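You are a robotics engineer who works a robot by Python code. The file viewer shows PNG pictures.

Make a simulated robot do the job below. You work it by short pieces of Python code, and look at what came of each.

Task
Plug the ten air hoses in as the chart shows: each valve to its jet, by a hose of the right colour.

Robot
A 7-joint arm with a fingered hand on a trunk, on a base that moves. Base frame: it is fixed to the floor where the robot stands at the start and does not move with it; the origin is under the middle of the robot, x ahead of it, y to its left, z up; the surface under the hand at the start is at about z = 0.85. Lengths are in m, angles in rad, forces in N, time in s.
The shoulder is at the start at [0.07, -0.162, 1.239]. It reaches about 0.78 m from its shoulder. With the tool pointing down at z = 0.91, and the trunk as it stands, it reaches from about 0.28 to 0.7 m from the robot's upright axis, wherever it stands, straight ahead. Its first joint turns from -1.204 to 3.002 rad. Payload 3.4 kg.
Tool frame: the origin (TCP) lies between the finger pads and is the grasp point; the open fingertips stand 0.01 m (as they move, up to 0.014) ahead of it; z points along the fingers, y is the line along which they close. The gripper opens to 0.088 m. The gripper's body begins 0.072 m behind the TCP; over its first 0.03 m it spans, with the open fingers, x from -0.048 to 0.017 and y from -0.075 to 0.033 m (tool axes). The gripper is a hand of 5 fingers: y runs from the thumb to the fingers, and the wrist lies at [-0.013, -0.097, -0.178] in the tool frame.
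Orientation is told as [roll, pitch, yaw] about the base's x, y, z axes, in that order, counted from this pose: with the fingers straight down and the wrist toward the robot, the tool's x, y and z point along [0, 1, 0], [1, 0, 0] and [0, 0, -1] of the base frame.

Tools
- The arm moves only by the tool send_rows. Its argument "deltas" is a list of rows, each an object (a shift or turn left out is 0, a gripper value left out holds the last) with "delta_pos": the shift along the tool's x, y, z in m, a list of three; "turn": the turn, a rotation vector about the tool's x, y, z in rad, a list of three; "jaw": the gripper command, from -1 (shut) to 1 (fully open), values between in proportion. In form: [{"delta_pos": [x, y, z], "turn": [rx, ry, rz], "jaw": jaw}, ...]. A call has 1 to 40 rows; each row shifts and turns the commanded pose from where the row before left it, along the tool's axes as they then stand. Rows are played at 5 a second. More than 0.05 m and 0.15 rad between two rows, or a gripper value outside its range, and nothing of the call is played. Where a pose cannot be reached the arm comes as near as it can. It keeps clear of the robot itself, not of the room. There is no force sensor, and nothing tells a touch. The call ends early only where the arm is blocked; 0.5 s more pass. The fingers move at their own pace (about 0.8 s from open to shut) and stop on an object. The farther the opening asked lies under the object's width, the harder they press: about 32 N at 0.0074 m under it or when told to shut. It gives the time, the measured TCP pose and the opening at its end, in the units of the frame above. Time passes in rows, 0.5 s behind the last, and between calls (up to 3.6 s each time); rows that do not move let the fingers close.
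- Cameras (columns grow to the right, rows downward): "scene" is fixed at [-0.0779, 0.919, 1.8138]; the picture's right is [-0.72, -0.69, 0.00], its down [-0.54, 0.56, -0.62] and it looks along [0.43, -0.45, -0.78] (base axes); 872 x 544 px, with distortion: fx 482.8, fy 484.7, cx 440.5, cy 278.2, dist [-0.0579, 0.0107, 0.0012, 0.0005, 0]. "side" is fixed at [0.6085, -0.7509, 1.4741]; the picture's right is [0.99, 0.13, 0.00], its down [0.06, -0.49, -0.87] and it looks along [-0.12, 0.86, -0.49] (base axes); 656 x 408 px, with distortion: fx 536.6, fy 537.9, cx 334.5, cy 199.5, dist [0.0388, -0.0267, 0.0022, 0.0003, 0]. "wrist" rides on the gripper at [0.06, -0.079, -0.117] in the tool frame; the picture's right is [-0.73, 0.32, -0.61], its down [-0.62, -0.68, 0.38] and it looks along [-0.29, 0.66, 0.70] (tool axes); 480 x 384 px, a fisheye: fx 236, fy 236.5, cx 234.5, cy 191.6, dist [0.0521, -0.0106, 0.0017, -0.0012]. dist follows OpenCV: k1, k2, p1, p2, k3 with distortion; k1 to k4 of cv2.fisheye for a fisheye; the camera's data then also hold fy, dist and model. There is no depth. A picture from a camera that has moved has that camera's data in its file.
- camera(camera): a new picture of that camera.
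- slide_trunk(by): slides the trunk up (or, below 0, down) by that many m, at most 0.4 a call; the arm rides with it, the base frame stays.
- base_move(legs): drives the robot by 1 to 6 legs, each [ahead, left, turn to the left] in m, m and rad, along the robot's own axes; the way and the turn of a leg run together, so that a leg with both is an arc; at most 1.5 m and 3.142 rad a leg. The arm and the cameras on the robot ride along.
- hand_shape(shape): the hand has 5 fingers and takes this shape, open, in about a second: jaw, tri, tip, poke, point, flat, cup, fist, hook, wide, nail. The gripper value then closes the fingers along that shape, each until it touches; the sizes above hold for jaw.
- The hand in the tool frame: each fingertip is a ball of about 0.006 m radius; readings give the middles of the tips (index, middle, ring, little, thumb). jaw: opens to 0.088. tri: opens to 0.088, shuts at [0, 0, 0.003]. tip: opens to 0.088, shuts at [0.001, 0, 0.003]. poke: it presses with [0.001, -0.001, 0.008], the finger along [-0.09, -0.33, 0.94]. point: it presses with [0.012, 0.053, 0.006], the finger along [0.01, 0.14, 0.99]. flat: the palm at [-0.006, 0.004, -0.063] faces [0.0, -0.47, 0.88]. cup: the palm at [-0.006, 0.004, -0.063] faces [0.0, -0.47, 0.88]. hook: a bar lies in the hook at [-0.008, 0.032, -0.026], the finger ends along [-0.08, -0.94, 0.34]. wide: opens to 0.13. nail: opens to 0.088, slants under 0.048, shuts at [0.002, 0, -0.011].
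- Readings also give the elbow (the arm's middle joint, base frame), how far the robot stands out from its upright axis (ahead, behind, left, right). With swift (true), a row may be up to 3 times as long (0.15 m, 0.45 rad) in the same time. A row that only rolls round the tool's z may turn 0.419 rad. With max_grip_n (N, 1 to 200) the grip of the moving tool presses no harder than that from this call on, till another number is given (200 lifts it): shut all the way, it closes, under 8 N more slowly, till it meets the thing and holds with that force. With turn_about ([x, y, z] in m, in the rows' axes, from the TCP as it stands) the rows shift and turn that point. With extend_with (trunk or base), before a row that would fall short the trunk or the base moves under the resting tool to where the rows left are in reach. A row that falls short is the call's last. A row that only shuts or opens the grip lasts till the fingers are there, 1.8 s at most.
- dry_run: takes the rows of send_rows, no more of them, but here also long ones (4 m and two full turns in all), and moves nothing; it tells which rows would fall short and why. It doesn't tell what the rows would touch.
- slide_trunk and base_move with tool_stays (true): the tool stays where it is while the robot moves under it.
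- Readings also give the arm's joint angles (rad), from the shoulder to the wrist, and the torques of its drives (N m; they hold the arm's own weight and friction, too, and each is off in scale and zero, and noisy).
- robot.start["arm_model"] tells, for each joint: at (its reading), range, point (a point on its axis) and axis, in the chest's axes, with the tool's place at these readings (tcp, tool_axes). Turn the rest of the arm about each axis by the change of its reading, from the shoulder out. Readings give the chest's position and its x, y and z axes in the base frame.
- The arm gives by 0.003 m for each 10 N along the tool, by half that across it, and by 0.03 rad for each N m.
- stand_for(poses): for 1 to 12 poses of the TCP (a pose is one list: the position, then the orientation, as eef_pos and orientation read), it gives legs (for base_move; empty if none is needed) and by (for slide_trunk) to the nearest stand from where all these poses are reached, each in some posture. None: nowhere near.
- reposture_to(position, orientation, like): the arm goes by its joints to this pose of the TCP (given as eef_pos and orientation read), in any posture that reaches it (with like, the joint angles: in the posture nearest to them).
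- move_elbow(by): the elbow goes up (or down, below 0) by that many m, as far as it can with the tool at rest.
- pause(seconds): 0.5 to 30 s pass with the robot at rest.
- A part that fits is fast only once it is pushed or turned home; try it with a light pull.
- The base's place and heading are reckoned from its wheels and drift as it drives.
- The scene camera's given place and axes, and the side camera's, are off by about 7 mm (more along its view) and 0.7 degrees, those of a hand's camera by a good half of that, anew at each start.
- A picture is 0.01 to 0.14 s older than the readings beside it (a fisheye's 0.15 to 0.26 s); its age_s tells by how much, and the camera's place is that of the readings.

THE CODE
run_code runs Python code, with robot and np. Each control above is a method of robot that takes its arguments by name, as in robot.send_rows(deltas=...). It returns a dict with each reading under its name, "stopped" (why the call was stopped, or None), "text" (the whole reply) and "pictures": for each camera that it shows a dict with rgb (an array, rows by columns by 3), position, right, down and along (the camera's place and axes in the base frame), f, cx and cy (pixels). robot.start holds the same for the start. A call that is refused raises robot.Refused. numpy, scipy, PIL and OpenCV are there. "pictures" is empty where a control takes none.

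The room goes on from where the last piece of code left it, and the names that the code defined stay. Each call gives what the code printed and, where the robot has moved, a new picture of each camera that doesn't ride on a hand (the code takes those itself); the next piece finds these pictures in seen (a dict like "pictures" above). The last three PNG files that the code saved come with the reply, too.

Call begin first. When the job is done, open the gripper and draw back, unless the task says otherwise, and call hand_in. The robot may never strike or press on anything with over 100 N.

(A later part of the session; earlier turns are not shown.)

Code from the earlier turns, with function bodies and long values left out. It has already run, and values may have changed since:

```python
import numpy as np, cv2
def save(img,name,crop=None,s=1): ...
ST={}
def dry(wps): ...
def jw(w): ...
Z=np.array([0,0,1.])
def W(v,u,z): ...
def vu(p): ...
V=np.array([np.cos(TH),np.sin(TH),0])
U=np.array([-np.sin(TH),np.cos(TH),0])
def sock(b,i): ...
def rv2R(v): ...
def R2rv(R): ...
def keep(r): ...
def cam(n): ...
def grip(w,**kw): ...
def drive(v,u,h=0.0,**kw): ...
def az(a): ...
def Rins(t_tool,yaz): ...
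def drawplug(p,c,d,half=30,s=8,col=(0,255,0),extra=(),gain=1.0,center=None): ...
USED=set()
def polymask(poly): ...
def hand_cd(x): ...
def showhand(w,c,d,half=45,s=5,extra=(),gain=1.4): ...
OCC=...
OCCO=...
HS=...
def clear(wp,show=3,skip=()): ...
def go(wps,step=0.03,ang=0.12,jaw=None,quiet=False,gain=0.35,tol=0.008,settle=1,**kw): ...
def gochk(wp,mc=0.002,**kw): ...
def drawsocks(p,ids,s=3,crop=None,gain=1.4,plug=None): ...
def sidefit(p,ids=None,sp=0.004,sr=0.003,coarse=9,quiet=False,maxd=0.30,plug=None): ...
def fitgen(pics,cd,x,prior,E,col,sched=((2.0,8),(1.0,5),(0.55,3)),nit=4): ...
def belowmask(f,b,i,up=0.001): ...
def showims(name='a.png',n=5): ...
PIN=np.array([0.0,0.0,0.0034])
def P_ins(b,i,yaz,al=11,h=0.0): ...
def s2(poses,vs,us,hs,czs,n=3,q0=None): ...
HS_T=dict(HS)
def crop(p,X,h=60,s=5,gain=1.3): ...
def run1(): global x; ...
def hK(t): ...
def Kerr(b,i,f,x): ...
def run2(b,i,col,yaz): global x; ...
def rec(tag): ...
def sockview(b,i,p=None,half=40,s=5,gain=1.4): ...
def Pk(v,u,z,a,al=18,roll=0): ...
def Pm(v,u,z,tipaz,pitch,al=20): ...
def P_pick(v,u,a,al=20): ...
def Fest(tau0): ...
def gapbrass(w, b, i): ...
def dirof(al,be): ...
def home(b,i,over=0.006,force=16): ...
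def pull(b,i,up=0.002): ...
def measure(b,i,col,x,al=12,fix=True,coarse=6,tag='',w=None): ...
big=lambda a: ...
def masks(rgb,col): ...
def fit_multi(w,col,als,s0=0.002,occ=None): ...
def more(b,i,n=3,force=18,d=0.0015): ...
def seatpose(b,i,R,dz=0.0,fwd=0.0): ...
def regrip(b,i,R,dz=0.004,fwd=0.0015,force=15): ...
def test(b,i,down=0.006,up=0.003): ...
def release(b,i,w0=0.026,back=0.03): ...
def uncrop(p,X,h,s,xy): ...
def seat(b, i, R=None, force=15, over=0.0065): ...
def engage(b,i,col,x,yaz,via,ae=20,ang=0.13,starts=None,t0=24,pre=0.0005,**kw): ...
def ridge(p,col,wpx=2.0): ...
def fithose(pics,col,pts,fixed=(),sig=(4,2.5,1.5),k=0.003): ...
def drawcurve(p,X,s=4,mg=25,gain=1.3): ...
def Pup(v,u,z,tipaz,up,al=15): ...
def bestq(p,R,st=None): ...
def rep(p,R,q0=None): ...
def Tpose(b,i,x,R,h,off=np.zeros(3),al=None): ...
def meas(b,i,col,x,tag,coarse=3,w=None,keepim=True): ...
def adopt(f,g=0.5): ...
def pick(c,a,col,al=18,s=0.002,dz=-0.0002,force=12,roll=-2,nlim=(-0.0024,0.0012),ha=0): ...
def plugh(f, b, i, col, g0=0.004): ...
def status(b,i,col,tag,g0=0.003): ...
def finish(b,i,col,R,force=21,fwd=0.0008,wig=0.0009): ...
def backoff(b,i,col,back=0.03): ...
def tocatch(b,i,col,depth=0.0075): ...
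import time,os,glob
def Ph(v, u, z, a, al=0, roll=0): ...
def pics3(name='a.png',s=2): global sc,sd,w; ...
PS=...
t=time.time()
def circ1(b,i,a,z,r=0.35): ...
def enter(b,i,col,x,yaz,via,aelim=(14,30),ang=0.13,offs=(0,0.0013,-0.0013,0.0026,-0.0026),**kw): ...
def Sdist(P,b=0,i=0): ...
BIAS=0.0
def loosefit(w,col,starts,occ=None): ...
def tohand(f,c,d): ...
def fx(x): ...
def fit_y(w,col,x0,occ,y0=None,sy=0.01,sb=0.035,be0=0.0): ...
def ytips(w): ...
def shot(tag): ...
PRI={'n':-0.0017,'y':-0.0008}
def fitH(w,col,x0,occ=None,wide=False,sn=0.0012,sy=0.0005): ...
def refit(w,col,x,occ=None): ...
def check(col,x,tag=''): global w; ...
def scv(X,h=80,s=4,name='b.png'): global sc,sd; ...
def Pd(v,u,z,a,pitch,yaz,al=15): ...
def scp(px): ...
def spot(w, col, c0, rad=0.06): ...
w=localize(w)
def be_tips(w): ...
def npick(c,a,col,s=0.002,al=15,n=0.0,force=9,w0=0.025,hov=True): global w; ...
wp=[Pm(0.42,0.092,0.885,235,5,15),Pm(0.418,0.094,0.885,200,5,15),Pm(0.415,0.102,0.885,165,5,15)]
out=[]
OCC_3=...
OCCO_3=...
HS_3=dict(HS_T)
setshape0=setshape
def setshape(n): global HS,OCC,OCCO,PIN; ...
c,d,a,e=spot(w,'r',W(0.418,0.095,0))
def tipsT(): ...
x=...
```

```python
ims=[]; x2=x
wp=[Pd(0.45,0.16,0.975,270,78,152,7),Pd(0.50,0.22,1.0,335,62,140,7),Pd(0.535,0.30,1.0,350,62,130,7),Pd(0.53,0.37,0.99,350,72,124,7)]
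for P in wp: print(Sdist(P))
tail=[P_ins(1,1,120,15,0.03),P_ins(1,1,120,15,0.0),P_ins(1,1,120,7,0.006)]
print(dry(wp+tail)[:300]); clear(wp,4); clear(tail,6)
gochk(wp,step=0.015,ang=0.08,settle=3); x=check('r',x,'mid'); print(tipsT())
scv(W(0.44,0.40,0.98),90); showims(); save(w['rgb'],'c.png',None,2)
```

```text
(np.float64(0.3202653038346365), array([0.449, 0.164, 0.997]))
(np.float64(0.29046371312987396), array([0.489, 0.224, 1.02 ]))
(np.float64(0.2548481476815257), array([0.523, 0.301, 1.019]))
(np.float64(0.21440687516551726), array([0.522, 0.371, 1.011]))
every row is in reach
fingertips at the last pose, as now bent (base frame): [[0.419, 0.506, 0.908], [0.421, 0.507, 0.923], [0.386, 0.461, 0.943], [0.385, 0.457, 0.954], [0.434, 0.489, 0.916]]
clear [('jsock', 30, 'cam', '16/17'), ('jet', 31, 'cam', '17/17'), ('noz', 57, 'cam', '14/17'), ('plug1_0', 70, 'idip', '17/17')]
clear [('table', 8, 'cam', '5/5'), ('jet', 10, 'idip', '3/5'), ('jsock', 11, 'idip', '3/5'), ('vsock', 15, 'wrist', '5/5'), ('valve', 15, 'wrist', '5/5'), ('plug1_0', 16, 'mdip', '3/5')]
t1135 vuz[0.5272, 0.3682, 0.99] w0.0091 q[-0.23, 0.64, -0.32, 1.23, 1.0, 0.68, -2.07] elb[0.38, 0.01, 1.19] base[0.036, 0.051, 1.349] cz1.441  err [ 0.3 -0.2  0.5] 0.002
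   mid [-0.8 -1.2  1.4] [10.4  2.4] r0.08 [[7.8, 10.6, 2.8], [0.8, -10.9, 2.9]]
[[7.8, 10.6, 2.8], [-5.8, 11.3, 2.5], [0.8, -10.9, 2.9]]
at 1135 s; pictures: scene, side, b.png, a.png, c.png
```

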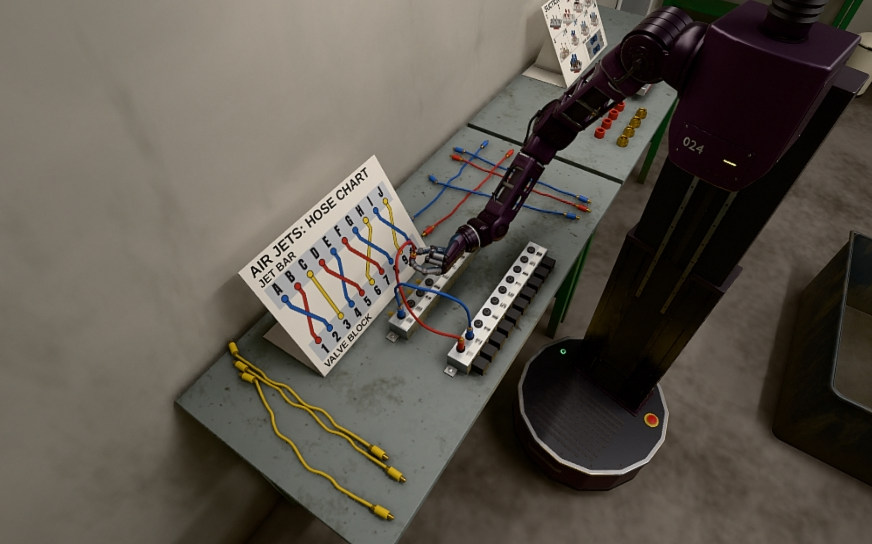

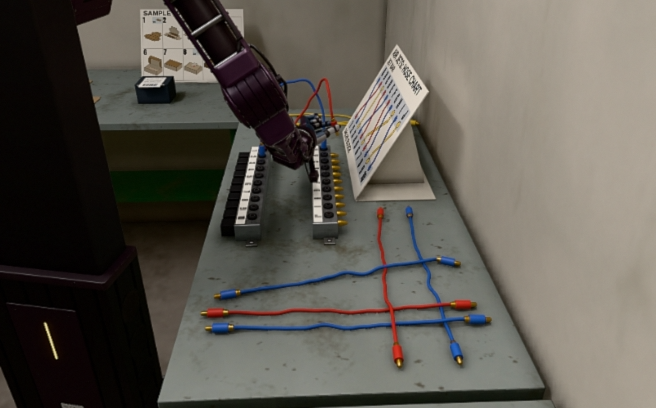

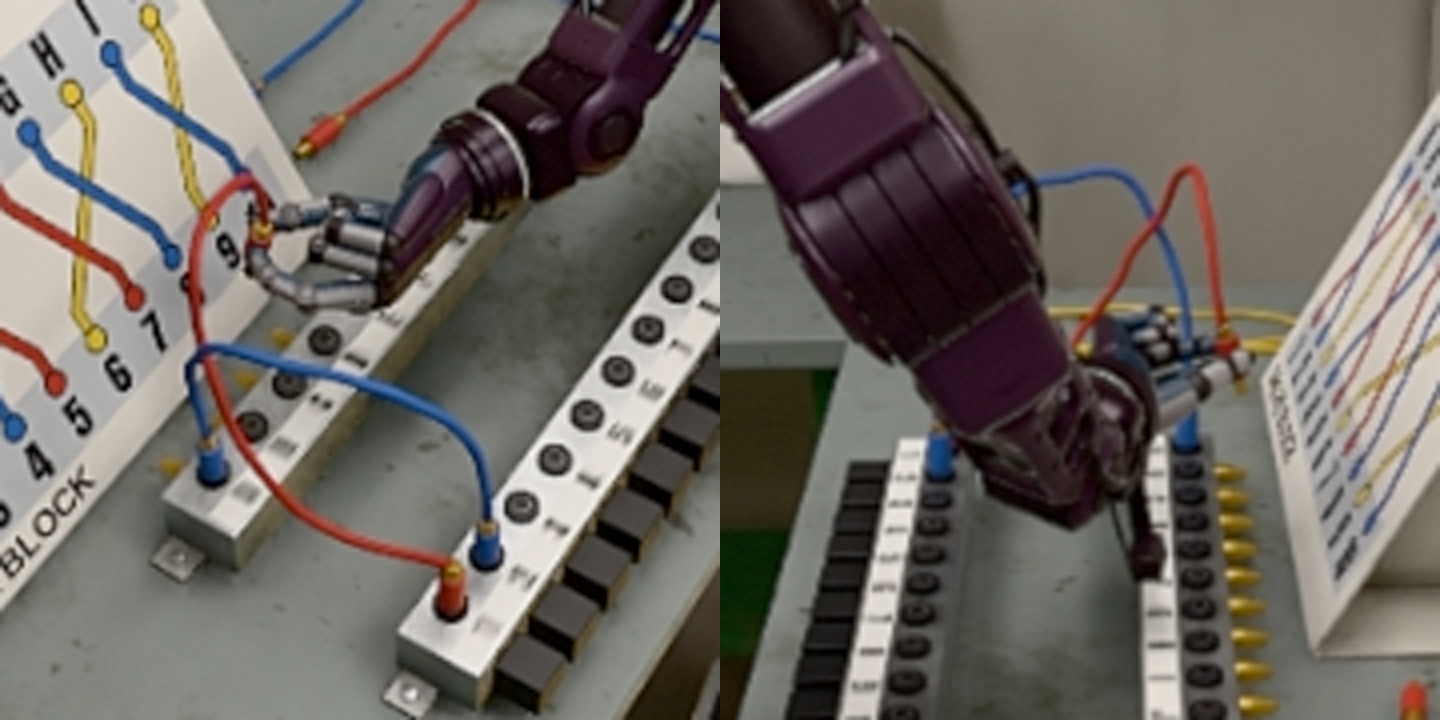

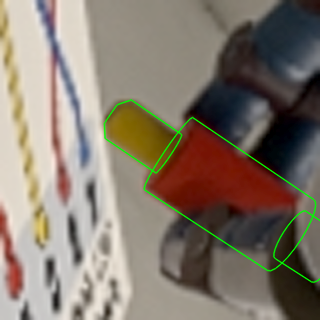

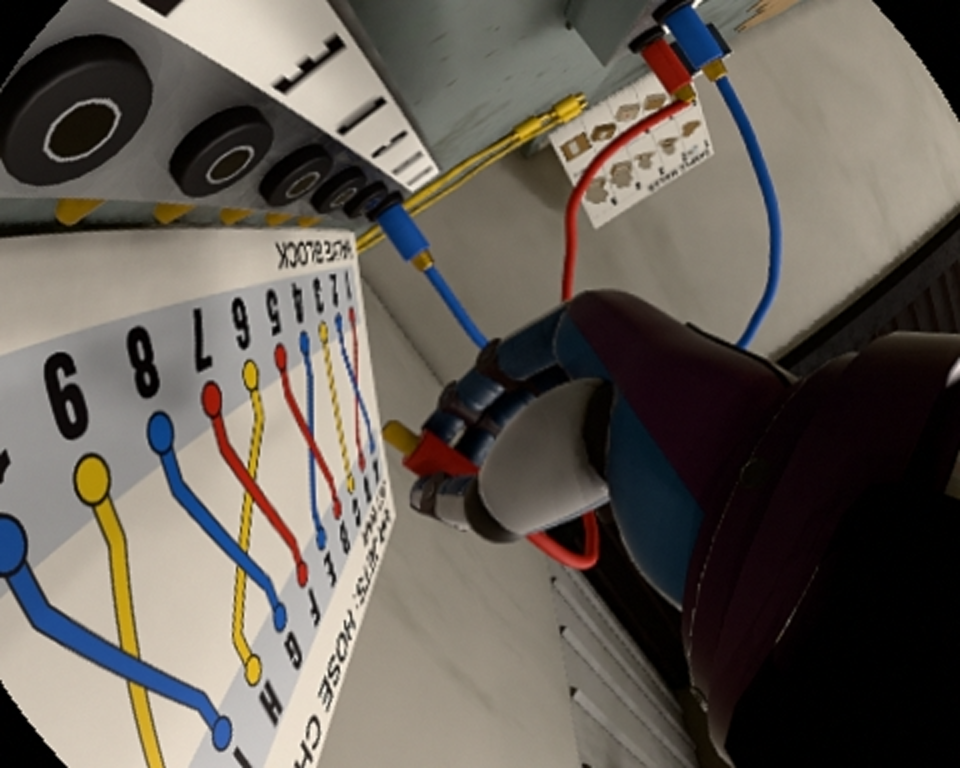

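```python
src='''
def meas(b,i,col,x,tag,coarse=3,w=None,keepim=True):
    w=w or cam('wrist')
    f=sidefit(w,coarse=coarse,quiet=True,plug=hand_cd(x),maxd=0.24); good=f['fit'][1]>=18 and f['fit'][2]<0.0012
    if not good: print('weak socket fit',f['fit']); f=w
    x=fitH(w,col,x,occ=belowmask(f,b,i)); ch,dh=hand_cd(x); ST['x']=x
    e=f['tp']+f['tR']@(ch+0.023*dh)-sock(b,i)-0.002*Z; dw=f['tR']@dh
    ray=(sock(b,i)-f['position'])*[1,1,0]; ray/=np.linalg.norm(ray); ST['ray']=ray; ST['f']=f
    print('  ',tag,fx(x),'r%.2f'%ST['he'],'ray %.1f side %.1f z %.1f'%(e@ray*1000,e@np.cross(Z,ray)*1000,e[2]*1000),'tilt',np.degrees(vu(dw)[:2]).round(0),f.get('fit',[0,0])[1],(vu(f['dx'][:3])*1000).round(1) if good else '')
    if keepim: ims.append(drawsocks(f,[(b,i)],4,(145,178,235,268),plug=(f['tp']+f['tR']@ch,dw)))
    return x,e,f,good
def seek(b,i,col,x,yaz,alh=15,offs=(0,-0.002,0.002),hover=True,h0=0.003):
    def Re(x): return Rins(dirof(max(np.radians(alh),x[3]),0.7*x[4]),yaz)
    R=Re(x)
    if hover:
        go([Tpose(b,i,x,R,0.03),Tpose(b,i,x,R,0.012)+(0.01,)],step=0.02,ang=0.09,quiet=True,settle=3)
        w=cam('wrist'); x=refit(w,col,x); ST['x']=x
        if ST['he']>0.2: ims.append(showhand(w,*hand_cd(x),40,4)); print('bad fit / plug lost',ST['r']['grip_width']); return False,x
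        x,e,f,good=meas(b,i,col,x,'hover',8,w)
        if not good: return False,x
        adopt(f); R=Re(x); go([Tpose(b,i,x,R,h0+0.0012,(BIAS+offs[0])*ST['ray'])],step=0.006,quiet=True,gain=0,settle=3)
    else: R=ST['R']
    for o in offs:
        for k in range(5):
            x,e,f,good=meas(b,i,col,x,'servo',keepim=False); d=(o+BIAS)*ST['ray']+h0*Z-e; side=np.cross(Z,ST['ray'])
            if ST['he']>0.2 or not good or abs(x[1]-PRI['n'])>0.003 or x[0]<-0.007: print('grip or fit not good'); ims.append(showhand(f,*hand_cd(x),40,4)); return False,x
            if abs(d@side)<0.0005+0.0001*k and abs(d@ST['ray'])<0.0007+0.0001*k: break
            go([(ST['p']+d*[0.75,0.75,0.6],R)],step=0.006,quiet=True,gain=0,settle=3)
        else: print('servo does not settle'); return False,x
        ims.append(drawsocks(f,[(b,i)],4,(145,178,235,268),plug=(f['tp']+f['tR']@hand_cd(x)[0],f['tR']@hand_cd(x)[1])))
        ST['tau0']=np.array(ST['r']['joint torques']); ptop=ST['p']+d*[0.5,0.5,0]
        go([(ptop-(e[2]+0.0017)*Z,R)],step=0.003,quiet=True,gain=0,settle=3)
        xx,e,f,good=meas(b,i,col,x,'tap')
        if -0.0028<e[2]<-0.0003:
            go([(ST['p']-0.0018*Z,R)],quiet=True,gain=0,settle=3); xx,e,f,good=meas(b,i,col,xx,'tap2')
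        print('      F',Fest(ST['tau0']).round(0))
        if e[2]<-0.002 and ST['he']<0.2: ST['e']=e; return True,xx
        go([(ST['p']+(ptop[2]-ST['p'][2])*Z,R)],step=0.004,quiet=True,gain=0,settle=3); x=xx
    go([(ST['p']+0.004*Z,R)],quiet=True,gain=0); return False,x
def sink(b,i,col,x,yaz,depth=0.0075,almin=7):
    # tip is in the mouth: turn upright about the tip and push to the catch
    e=ST['e']; ch,dh=hand_cd(x); K=ch+0.021*dh; R1=Rins(dirof(max(x[3],np.radians(almin)),0.7*x[4]),yaz); R0_=ST['R']; Kw=ST['p']+R0_@K
    Rm=rv2R(0.5*R2rv(R1@R0_.T))@R0_; D=depth+e[2]
    go([(Kw-0.0007*Z-Rm@K,Rm),(Kw-0.0014*Z-R1@K,R1),(Kw-(D+0.0015)*Z-R1@K,R1)],step=0.002,ang=0.04,quiet=True,gain=0,settle=3)
    w=cam('wrist'); x=fitH(w,col,x,occ=belowmask(w,b,i,0.004)); ch,dh=hand_cd(x); tip=w['tp']+w['tR']@(ch+0.025*dh)-sock(b,i)
    print('   sunk',fx(x),'r%.2f'%ST['he'],'tip',(vu(tip)*1000).round(1),'F',Fest(ST['tau0']).round(0),'lag',(vu(ST['mp']-ST['p'])*1000).round(1)); ims.append(drawsocks(w,[(b,i)],4,(145,178,235,268),plug=(w['tp']+w['tR']@ch,w['tR']@dh)))
    go([(ST['p']+0.0015*Z,R1)],quiet=True,gain=0,settle=1); return tip[2],x
'''
open('lib38.py','w').write(src); exec(src)
ims=[]; BIAS=0.0
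ok,x=seek(1,1,'r',x,120); print(ok); showims()
```

```text
hover [-0.8 -0.8  1.5] [10.1  3. ] r0.12 ray 3.8 side 0.3 z 9.0 tilt [-5. -2.] 70 [-0.1  1.5 -0.6]
   servo [-0.6 -0.9  1.5] [9.6 2.4] r0.12 ray -2.3 side -0.0 z 5.5 tilt [-5. -2.] 75 [-0.6 -1.5  0.5]
   servo [-0.6 -0.9  1.5] [9.6 2.3] r0.12 ray 0.3 side -0.1 z 4.2 tilt [-5. -3.] 74 [ 0.   0.3 -0.2]
   tap [-0.7 -1.1  1.6] [10.7  2.2] r0.11 ray 0.2 side -0.5 z -1.5 tilt [-3. -2.] 63 [-0.8 -0.5 -0. ]
   tap2 [-1.1 -0.9  1.5] [14.   1.6] r0.11 ray 1.2 side -0.4 z -2.3 tilt [-0. -1.] 73 [0.5 1.1 0.8]
      F [-1. -0. -3.]
True
at 1142 s; pictures: scene, side, a.png
```

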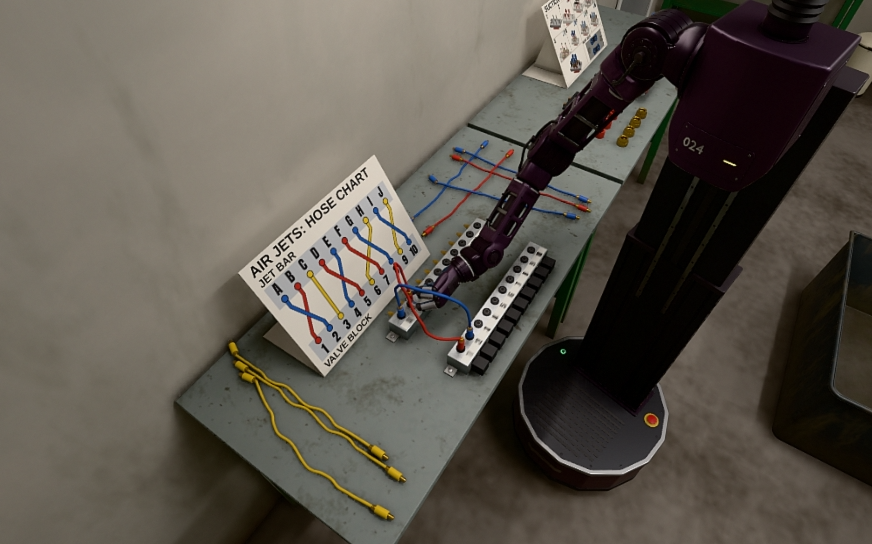

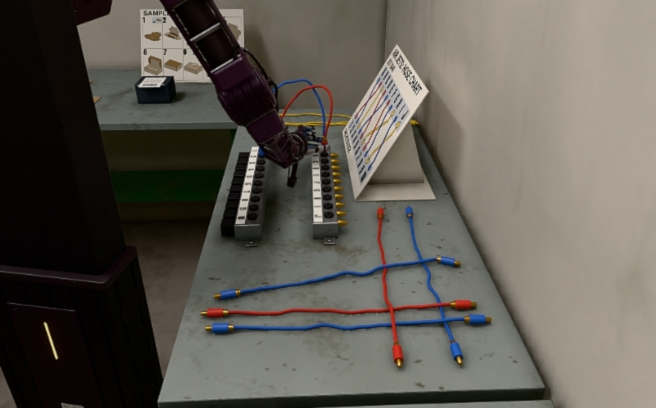

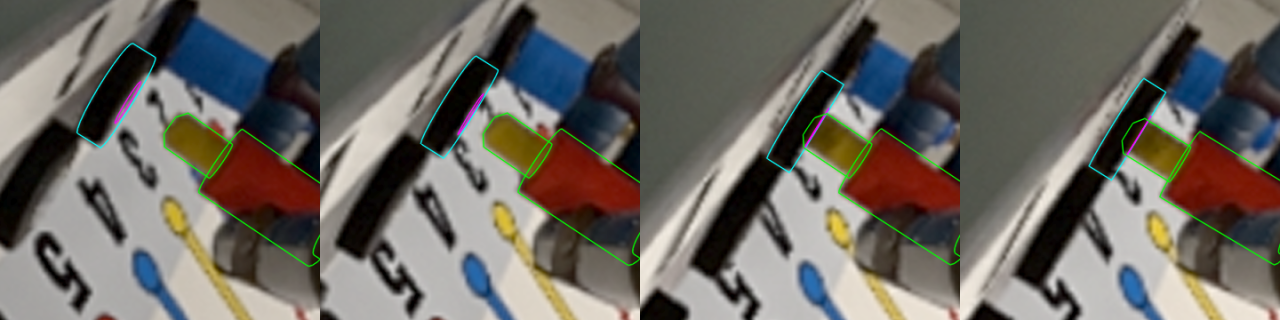

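```python
ims=[]
xs_=x.copy(); xs_[3]=np.radians(13)
zt,x=sink(1,1,'r',xs_,120); print(tipsT()); showims(); scv(sock(1,1)+0.02*Z,30,10)
```

```text
sunk [-2.3 -1.3  1.5] [14.9  1.5] r0.12 tip [ 1.4  0.9 -5.9] F [ 0. -2. -7.] lag [-1.1 -0.4  4.7]
[[7.5, 11.8, 2.9], [-7.7, 11.2, 2.3], [-0.5, -9.5, 1.6]]
at 1144 s; pictures: scene, side, a.png, b.png
```

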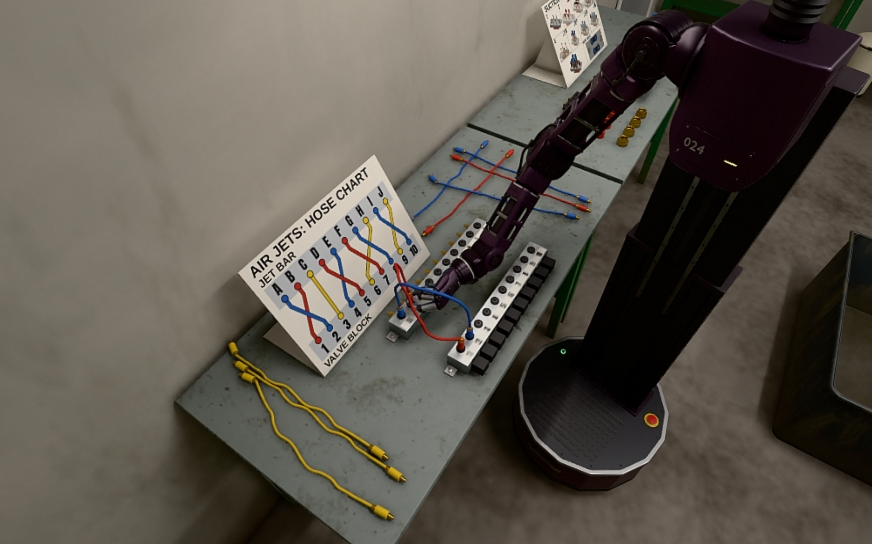

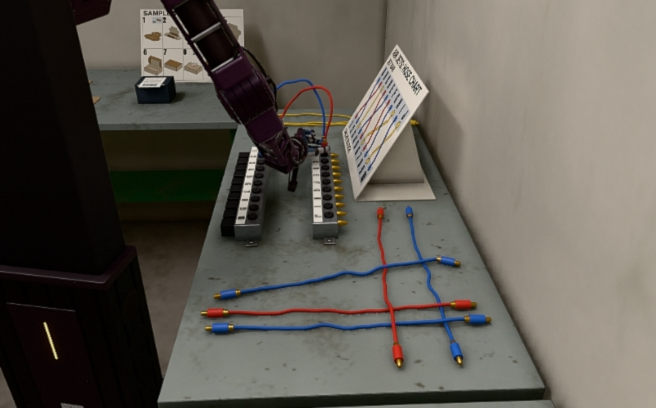

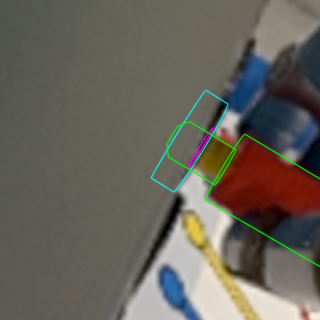

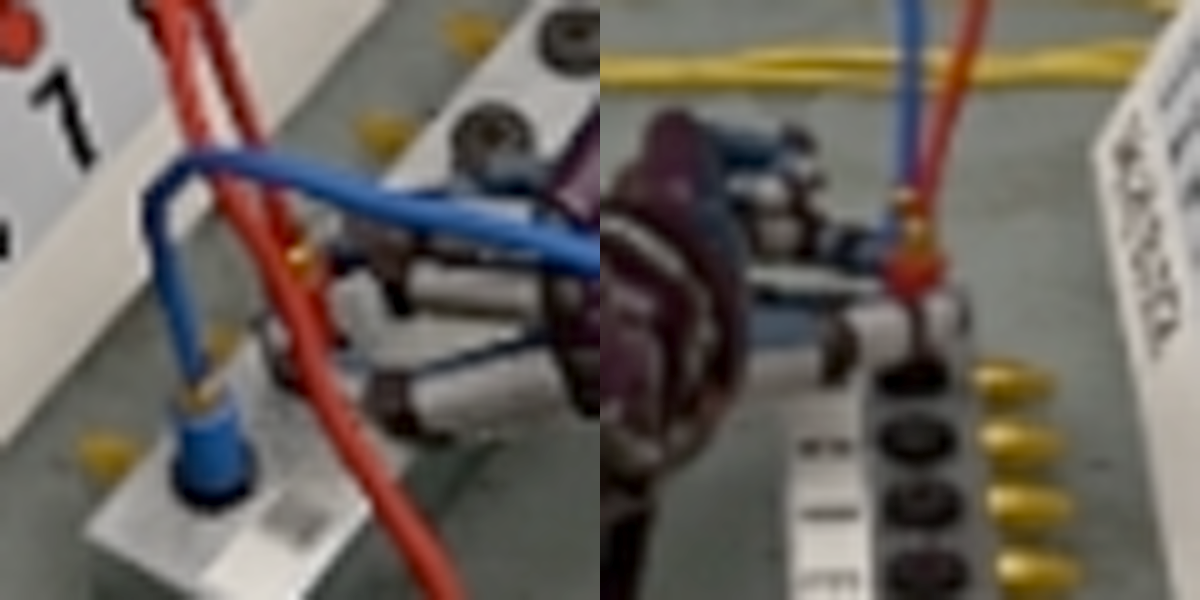

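```python
src='''
def tonail(b,i,col,yaz,al=18):
    keep(robot.send_rows(deltas=[{'jaw':jw(v)} for v in (0.013,0.017,0.021,0.025)]+[{}]))
    zh=ST['R'][:,2]*[1,1,0]; zh/=np.linalg.norm(zh); R=Rins(dirof(np.radians(al),0),yaz); p=ST['p'].copy()
    go([(p-0.015*zh+0.003*Z,ST['R']),(p-0.03*zh+0.012*Z,R),(p-0.055*zh+0.022*Z,R)],step=0.012,quiet=True,settle=2)
    ST['tau0']=np.array(ST['r']['joint torques']); g=status(b,i,col,'stands',0.006)
    return R,g
def approach_nail(b,i,R):
    setshape('nail'); grip(0.024); zh=R[:,2]*[1,1,0]; zh/=np.linalg.norm(zh); p,_=seatpose(b,i,R,0.009,0.0005)
    go([(p-0.025*zh+0.004*Z,R)],step=0.012,quiet=True,settle=0)
'''
open('lib39.py','w').write(src); exec(src)
ims=[]
R,g=tonail(1,1,'r',120); showims(); scv(W(0.45,0.43,0.96),60,5); save(cam('wrist')['rgb'],'c.png',None,2)
```

```text
stands t1147.6 gap 5.5 r0.13 brass 59 rel [ 0.8  2.8 58. ] F [0. 0. 0.] [[8.4, 18.1, 3.2], [-0.2, -18.5, 2.5]] 89
at 1148 s; pictures: scene, side, a.png, b.png, c.png
```

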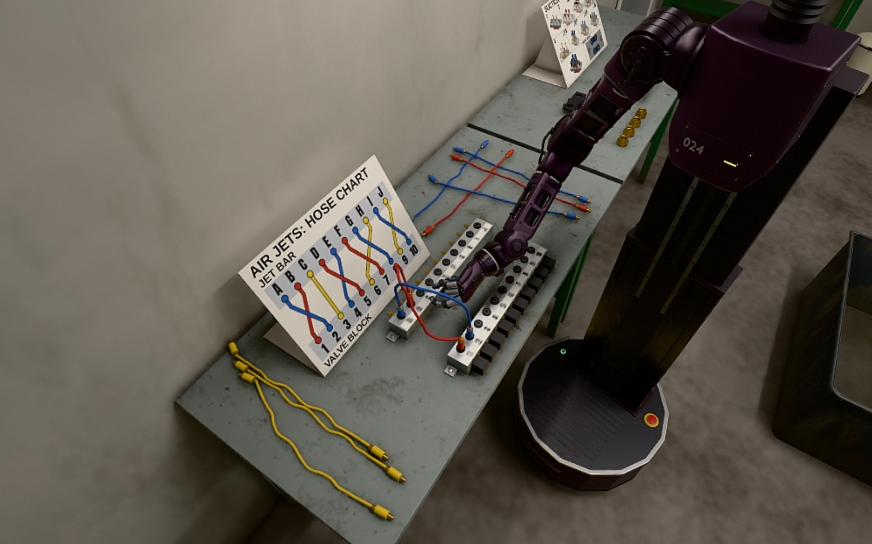

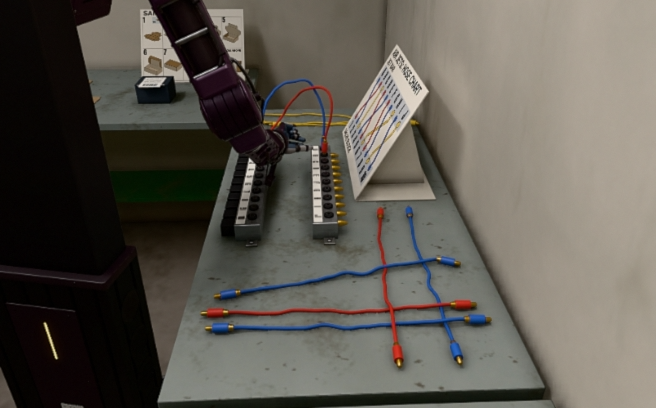

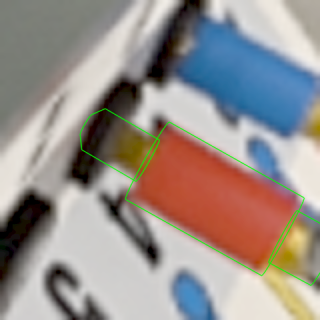

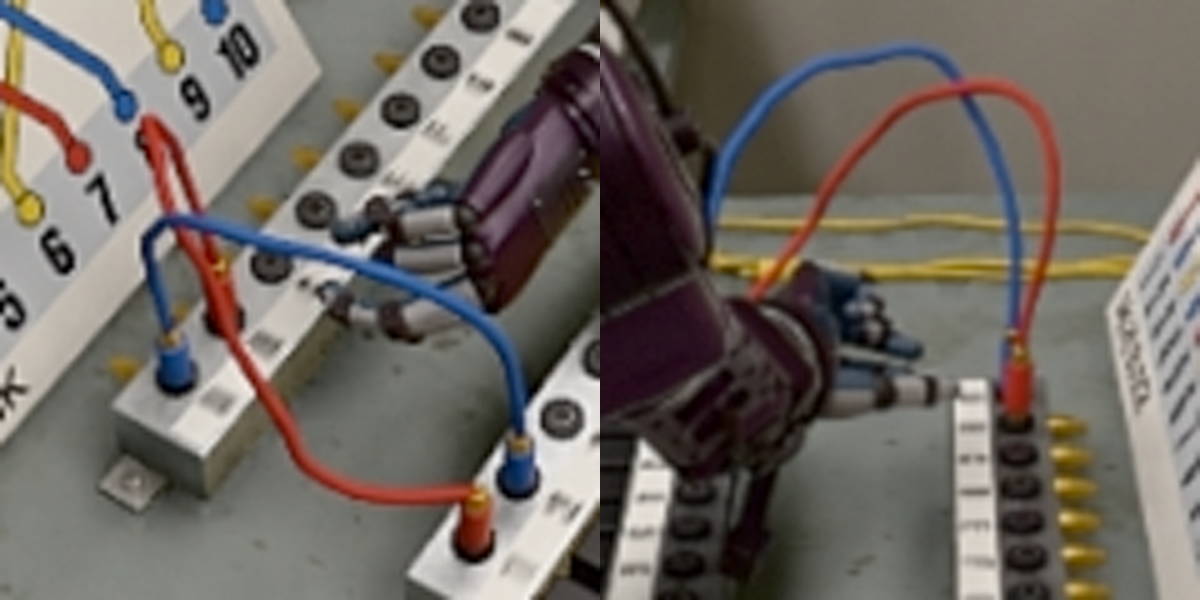

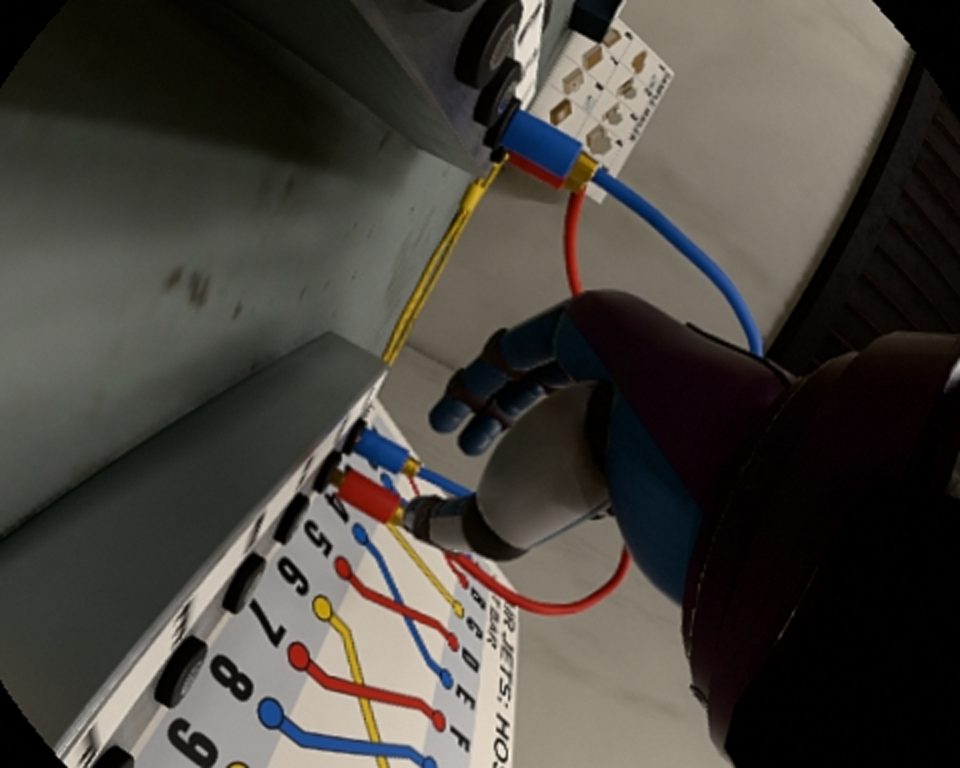

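```python
ims=[]
approach_nail(1,1,R)
ok=finish(1,1,'r',R,force=17,fwd=0.0005); print(ok)
g=backoff(1,1,'r',0.04); showims(); w=cam('wrist'); save(np.hstack([crop(w,sock(1,1)+0.008*Z,30,10,1.8),crop(w,sock(1,0)+0.008*Z,30,10,1.8)]),'b.png')
```

```text
open t1153.3 gap 5.5 r0.13 brass 110 rel [ 3.1 -0.   3. ] F [ 3.  3. -2.] [[2.5, 17.8, -11.0], [0.7, -18.1, -12.3]] 54
   push t1158.1 gap -3.4 r0.12 brass 11 rel [ 6.  -2.3  2.2] F [  0.  -2. -10.] [[3.3, 8.1, -9.9], [0.4, -13.0, -13.1]] 33
   pull t1159.4 gap 0.7 r0.13 brass 6 rel [ 4.9 -2.3  1.6] F [ 2. -1. -1.] [[5.3, 7.3, -10.6], [2.7, -14.2, -12.2]] 53
True
   free t1162.2 gap 0.8 r0.14 brass 10 rel [ 1.9 -1.9 11.2] F [-1. -2.  2.] [[2.0, 17.9, -10.1], [2.6, -18.6, -10.8]] 65
at 1163 s; pictures: scene, side, a.png, b.png
```

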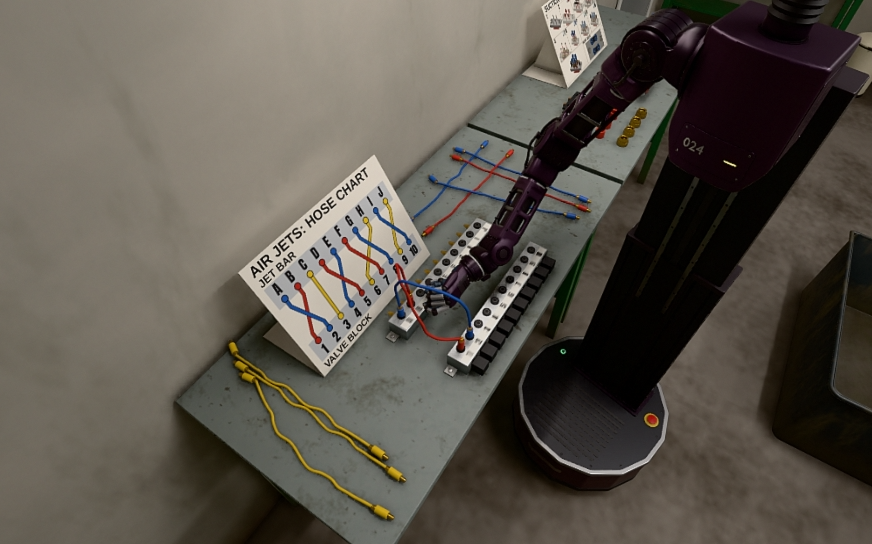

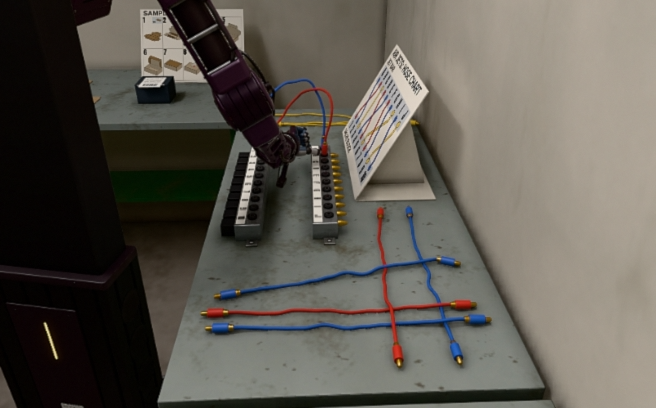

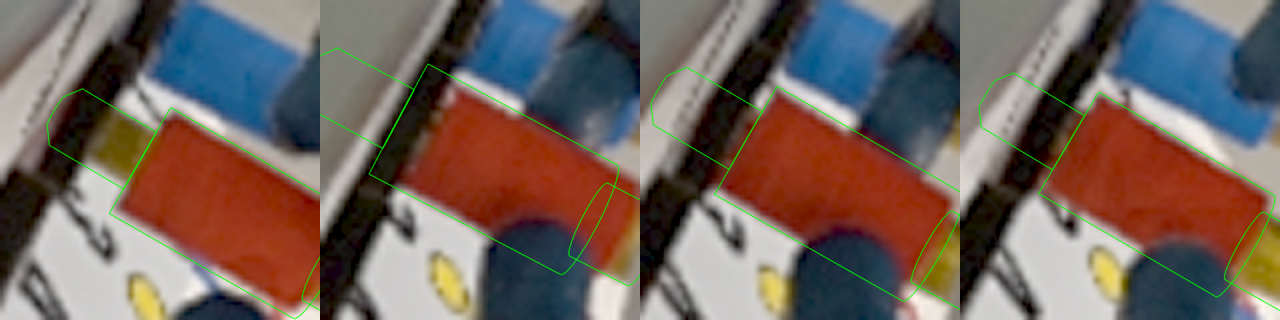

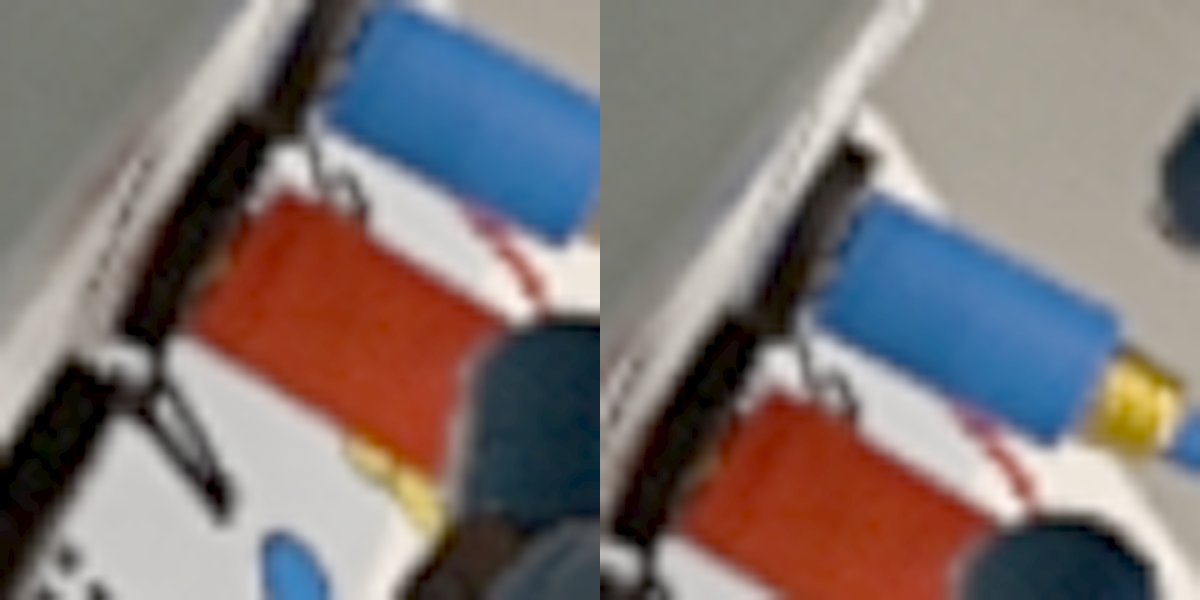

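```python
src='''
def lagz(): return (ST['mp']-ST['p'])[2]
def finish(b,i,col,R,force=17,fwd=0.0005,wig=0.0008,over=0.010):
    if ST['r']['grip_width']<0.017: grip(0.024)
    go([seatpose(b,i,R,0.009,fwd)],step=0.006,quiet=True,settle=3)
    g,f,good,rel=status(b,i,col,'open',0.005)
    if good: adopt(f)
    g0=max(g-0.0007,0); assert g0<0.009,'plug not standing'
    go([seatpose(b,i,R,g0+0.005,fwd)],step=0.006,quiet=True,gain=0,settle=2)
    keep(robot.send_rows(deltas=[{'jaw':-1},{'jaw':-1},{}],max_grip_n=8)); ST['tau0']=np.array(ST['r']['joint torques']); p0=ST['p'].copy(); l0=lagz()
    D=g0+over; n=int(np.ceil(D/0.0018))
    wp=[(p0-D*k/n*Z+(wig*az(135*k) if 1<k<n else 0),R) for k in range(0,n+1)]
    go(wp,step=0.004,quiet=True,gain=0,max_grip_n=force,settle=3); g,f,good,rel=status(b,i,col,'push lag %.1f'%((lagz()-l0)*1000),0.001)
    for k in range(2):
        if g<0.0016 or Fest(ST['tau0'])[2]<-26 or rel[0]<-0.005: break
        p1=ST['p']; go([(p1-0.001*Z+wig*az(40),R),(p1-0.002*Z-wig*az(40),R),(p1-0.003*Z,R)],step=0.004,quiet=True,gain=0,settle=3); g,f,good,rel=status(b,i,col,'more lag %.1f'%((lagz()-l0)*1000),0.001)
    up=max(lagz()-l0,0)+0.001
    if g<0.0016:
        go([(ST['p']+(up+0.005)*Z,R)],step=0.003,quiet=True,gain=0,settle=3); g,f,good,rel=status(b,i,col,'pull lag %.1f'%((lagz()-l0)*1000),0.001)
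        go([(ST['p']-0.004*Z,R)],quiet=True,gain=0,settle=1)
    else: go([(ST['p']+up*Z,R)],step=0.004,quiet=True,gain=0,settle=1)
    keep(robot.send_rows(deltas=[{'jaw':jw(0.014)},{'jaw':jw(0.024)},{}],max_grip_n=12)); USED.add((b,i)); return g<0.0016
def plugh(f,b,i,col,g0=0.004):
    p=dict(f); p['occ']=np.maximum(belowmask(f,b,i,-0.002),OCCO if ST['r']['grip_width']>0.017 else OCC); c0=sock(b,i)
    def cd(x):
        d=-(Z+x[1]*V+x[2]*U); d/=np.linalg.norm(d); return c0-0.003*Z-(x[0]+0.016)*d+x[3]*np.cross(Z,ST['ray']),d
    ST['ray']=(c0-f['position'])*[1,1,0]; ST['ray']/=np.linalg.norm(ST['ray'])
    x,e=fitgen([p],cd,[g0,0,0,0],lambda x:np.array([(x[0]-g0)/0.02,x[1]/0.02,x[2]/0.02,x[3]/0.0005]),[5e-5,3e-3,3e-3,5e-5],col,((2,7),(0.8,4),(0.55,3)))
    return x[0],cd(x),e
'''
open('lib40.py','w').write(src); exec(src)
ims=[]
ok=finish(1,1,'r',R); print(ok)
g=backoff(1,1,'r',0.05); showims()
```

```text
open t1165.3 gap 0.3 r0.16 brass 14 rel [ 7.7 -2.2  0.4] F [-0. -0.  1.] [[2.0, 17.9, -10.1], [2.6, -18.6, -10.8]] 53
   push lag 6.8 t1169.9 gap 0.2 r0.17 brass 2 rel [ 1.5 -0.9  2.1] F [ -1.  -1. -13.] [[3.2, 9.2, -9.8], [-0.6, -11.7, -13.2]] 37
   pull lag -0.6 t1171.6 gap -0.0 r0.15 brass 2 rel [ 4.9 -0.5  3.6] F [0. 1. 6.] [[3.2, 9.2, -9.8], [2.8, -12.2, -12.0]] 53
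True
   free t1175.0 gap 0.2 r0.15 brass 7 rel [ 0.9  0.9 15.8] F [-2.  1.  1.] [[1.0, 18.5, -10.2], [2.0, -18.7, -12.1]] 59
at 1176 s; pictures: scene, side, a.png
```

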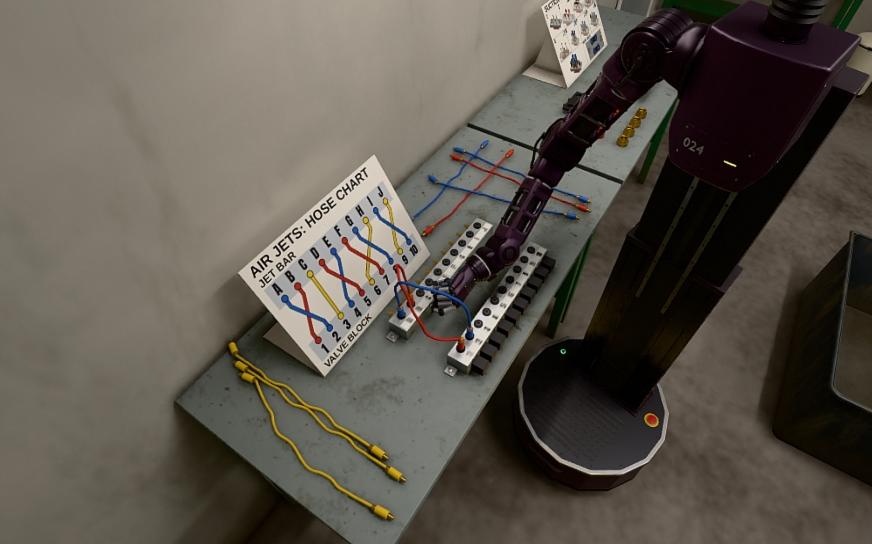

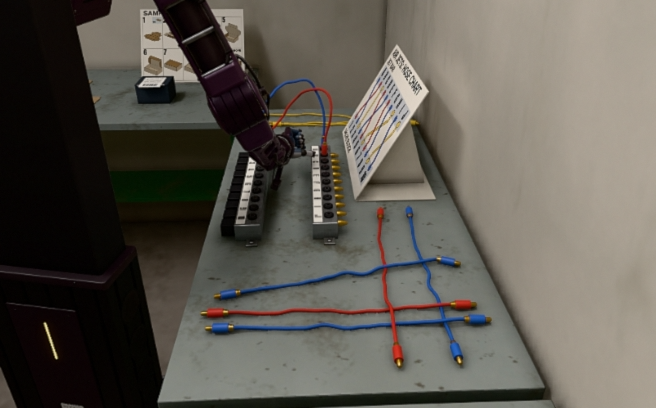

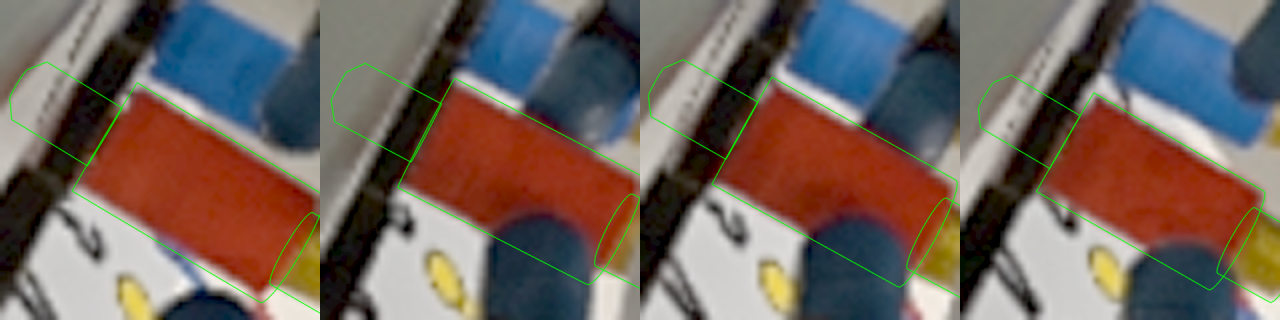

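```python
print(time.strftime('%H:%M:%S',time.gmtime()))
gochk([Pm(0.44,0.30,0.96,205,75,15),Pm(0.40,0.25,1.05,195,45,15),Pm(0.40,0.25,1.16,180,20,10)],step=0.03)
setshape('tri'); grip(0.026)
PS=[Pk(0.295,0.814,0.857,180,5),Pm(0.38,0.79,1.05,175,10,5),Pm(0.48,0.78,1.25,165,15,5),Pm(0.45,0.76,1.40,140,25,5)]
t=time.time(); o=s2(PS,[-0.2,-0.13,-0.06],[0.45,0.54,0.62],[0.6,0.9,1.2],[1.36,1.44],n=6); print(time.time()-t)
for P in (Pm(0.40,0.76,1.45,120,20,5),Pm(0.40,0.76,1.45,120,-20,5),Pm(0.40,0.76,1.45,120,50,5),Pm(0.40,0.76,1.40,150,50,5),Pm(0.40,0.76,1.36,190,80,5)):
    print([round(bestq(*P,(v,0.6,0.9,1.44))[0],2) for v in (-0.25,-0.18,-0.1)])
```

```text
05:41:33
would fall short: row 3 (row 3: joint 4 at its end (1 is at the shoulder); short by 0.038 m and 0.14 rad; the last pose is in reach with the trunk moved by -0.3 m; with extend_with the robot looks for a place from which the rows are in reach)

Traceback (most recent call last):
  File "code197", line 2, in <module>
    gochk([Pm(0.44,0.30,0.96,205,75,15),Pm(0.40,0.25,1.05,195,45,15),Pm(0.40,0.25,1.16,180,20,10)],step=0.03)
    ~~~~~^^^^^^^^^^^^^^^^^^^^^^^^^^^^^^^^^^^^^^^^^^^^^^^^^^^^^^^^^^^^^^^^^^^^^^^^^^^^^^^^^^^^^^^^^^^^^^^^^^^^
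Stop
at 1176 s; pictures: scene, side
```

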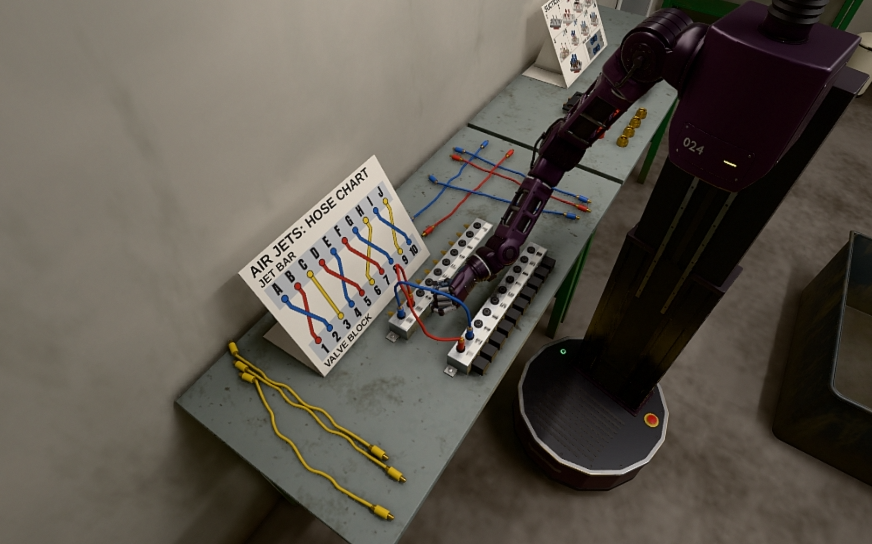

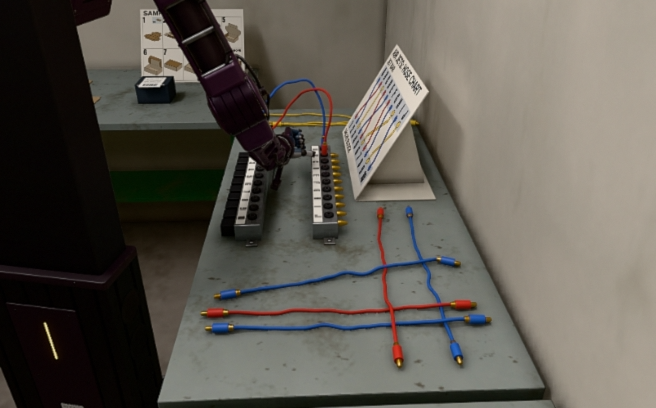

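```python
gochk([Pm(0.44,0.30,0.96,205,75,15),Pm(0.42,0.25,1.03,195,45,15)],step=0.03)
drive(-0.14,0.10,1.0,tool_stays=True)
setshape('tri'); grip(0.026)
PS=[Pk(0.295,0.814,0.857,180,5),Pm(0.38,0.79,1.05,175,10,5),Pm(0.48,0.78,1.25,165,15,5),Pm(0.45,0.76,1.40,140,25,5)]
t=time.time(); o=s2(PS,[-0.2,-0.13,-0.06],[0.45,0.54,0.62],[0.6,0.9,1.2],[1.36,1.44],n=6); print(time.time()-t)
for P in (Pm(0.40,0.76,1.45,120,20,5),Pm(0.40,0.76,1.45,120,-20,5),Pm(0.40,0.76,1.45,120,50,5),Pm(0.40,0.76,1.40,150,50,5),Pm(0.40,0.76,1.36,190,80,5)):
    print([round(bestq(*P,(v,0.6,0.9,1.44))[0],2) for v in (-0.25,-0.18,-0.1)])
```

```text
t1178 vuz[0.4258, 0.251, 1.0218] w0.0248 q[-0.83, 1.17, -0.17, 2.21, 2.75, 0.74, -2.35] elb[0.47, -0.05, 1.33] base[0.036, 0.052, 1.349] cz1.440  err [-1.2 -0.9  0.3] 0.009
drive t1183 vuz[0.4258, 0.2554, 1.0213] w0.0248 q[0.7, 1.35, -1.52, 1.65, 2.88, 0.13, -2.26] elb[0.32, -0.04, 1.37] base[-0.135, 0.095, 1.007] cz1.442 
   0.21 [-0.06  0.45  0.6   1.36] [1.0, 0.1, -2.0, 0.9, 1.5, -0.3, -0.1] [2.3, 0.2, -2.1, 1.3, 1.7, -1.2, 0.6] elb [0.3, 0.46, 1.56]
   0.21 [-0.06  0.62  0.6   1.44] [0.9, 0.4, -2.1, 1.2, 0.3, -0.1, 1.0] [2.4, 0.8, -2.1, 2.0, 1.4, -1.2, 0.8] elb [0.34, 0.46, 1.6]
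   0.19 [-0.06  0.54  0.6   1.36] [1.0, 0.4, -1.9, 1.3, 0.9, -0.3, 0.4] [2.4, 0.5, -2.1, 1.6, 1.6, -1.2, 0.7] elb [0.32, 0.46, 1.57]
   0.15 [-0.06  0.62  0.6   1.36] [1.0, 0.6, -1.9, 1.6, 0.6, -0.3, 0.6] [2.5, 0.7, -2.1, 1.9, 1.6, -1.3, 0.6] elb [0.32, 0.46, 1.55]
   0.11 [-0.06  0.45  0.9   1.36] [0.9, 0.5, -1.7, 1.2, 0.9, -0.4, 0.4] [2.5, 0.6, -2.2, 1.5, 1.6, -1.3, 0.7] elb [0.34, 0.46, 1.56]
   0.08 [-0.13  0.54  0.9   1.36] [1.2, 0.7, -2.2, 1.3, 0.7, -0.0, 0.9] [2.5, 0.9, -2.2, 1.6, 1.5, -1.3, 0.5] elb [0.3, 0.47, 1.52]
1.6026954650878906
[np.float64(0.23), np.float64(0.2), np.float64(0.14)]
[np.float64(0.49), np.float64(0.54), np.float64(0.46)]
[np.float64(0.07), np.float64(-0.53), np.float64(-1.99)]
[np.float64(0.22), np.float64(0.26), np.float64(0.15)]
[np.float64(0.43), np.float64(0.15), np.float64(-2.28)]
at 1185 s; pictures: scene, side
```

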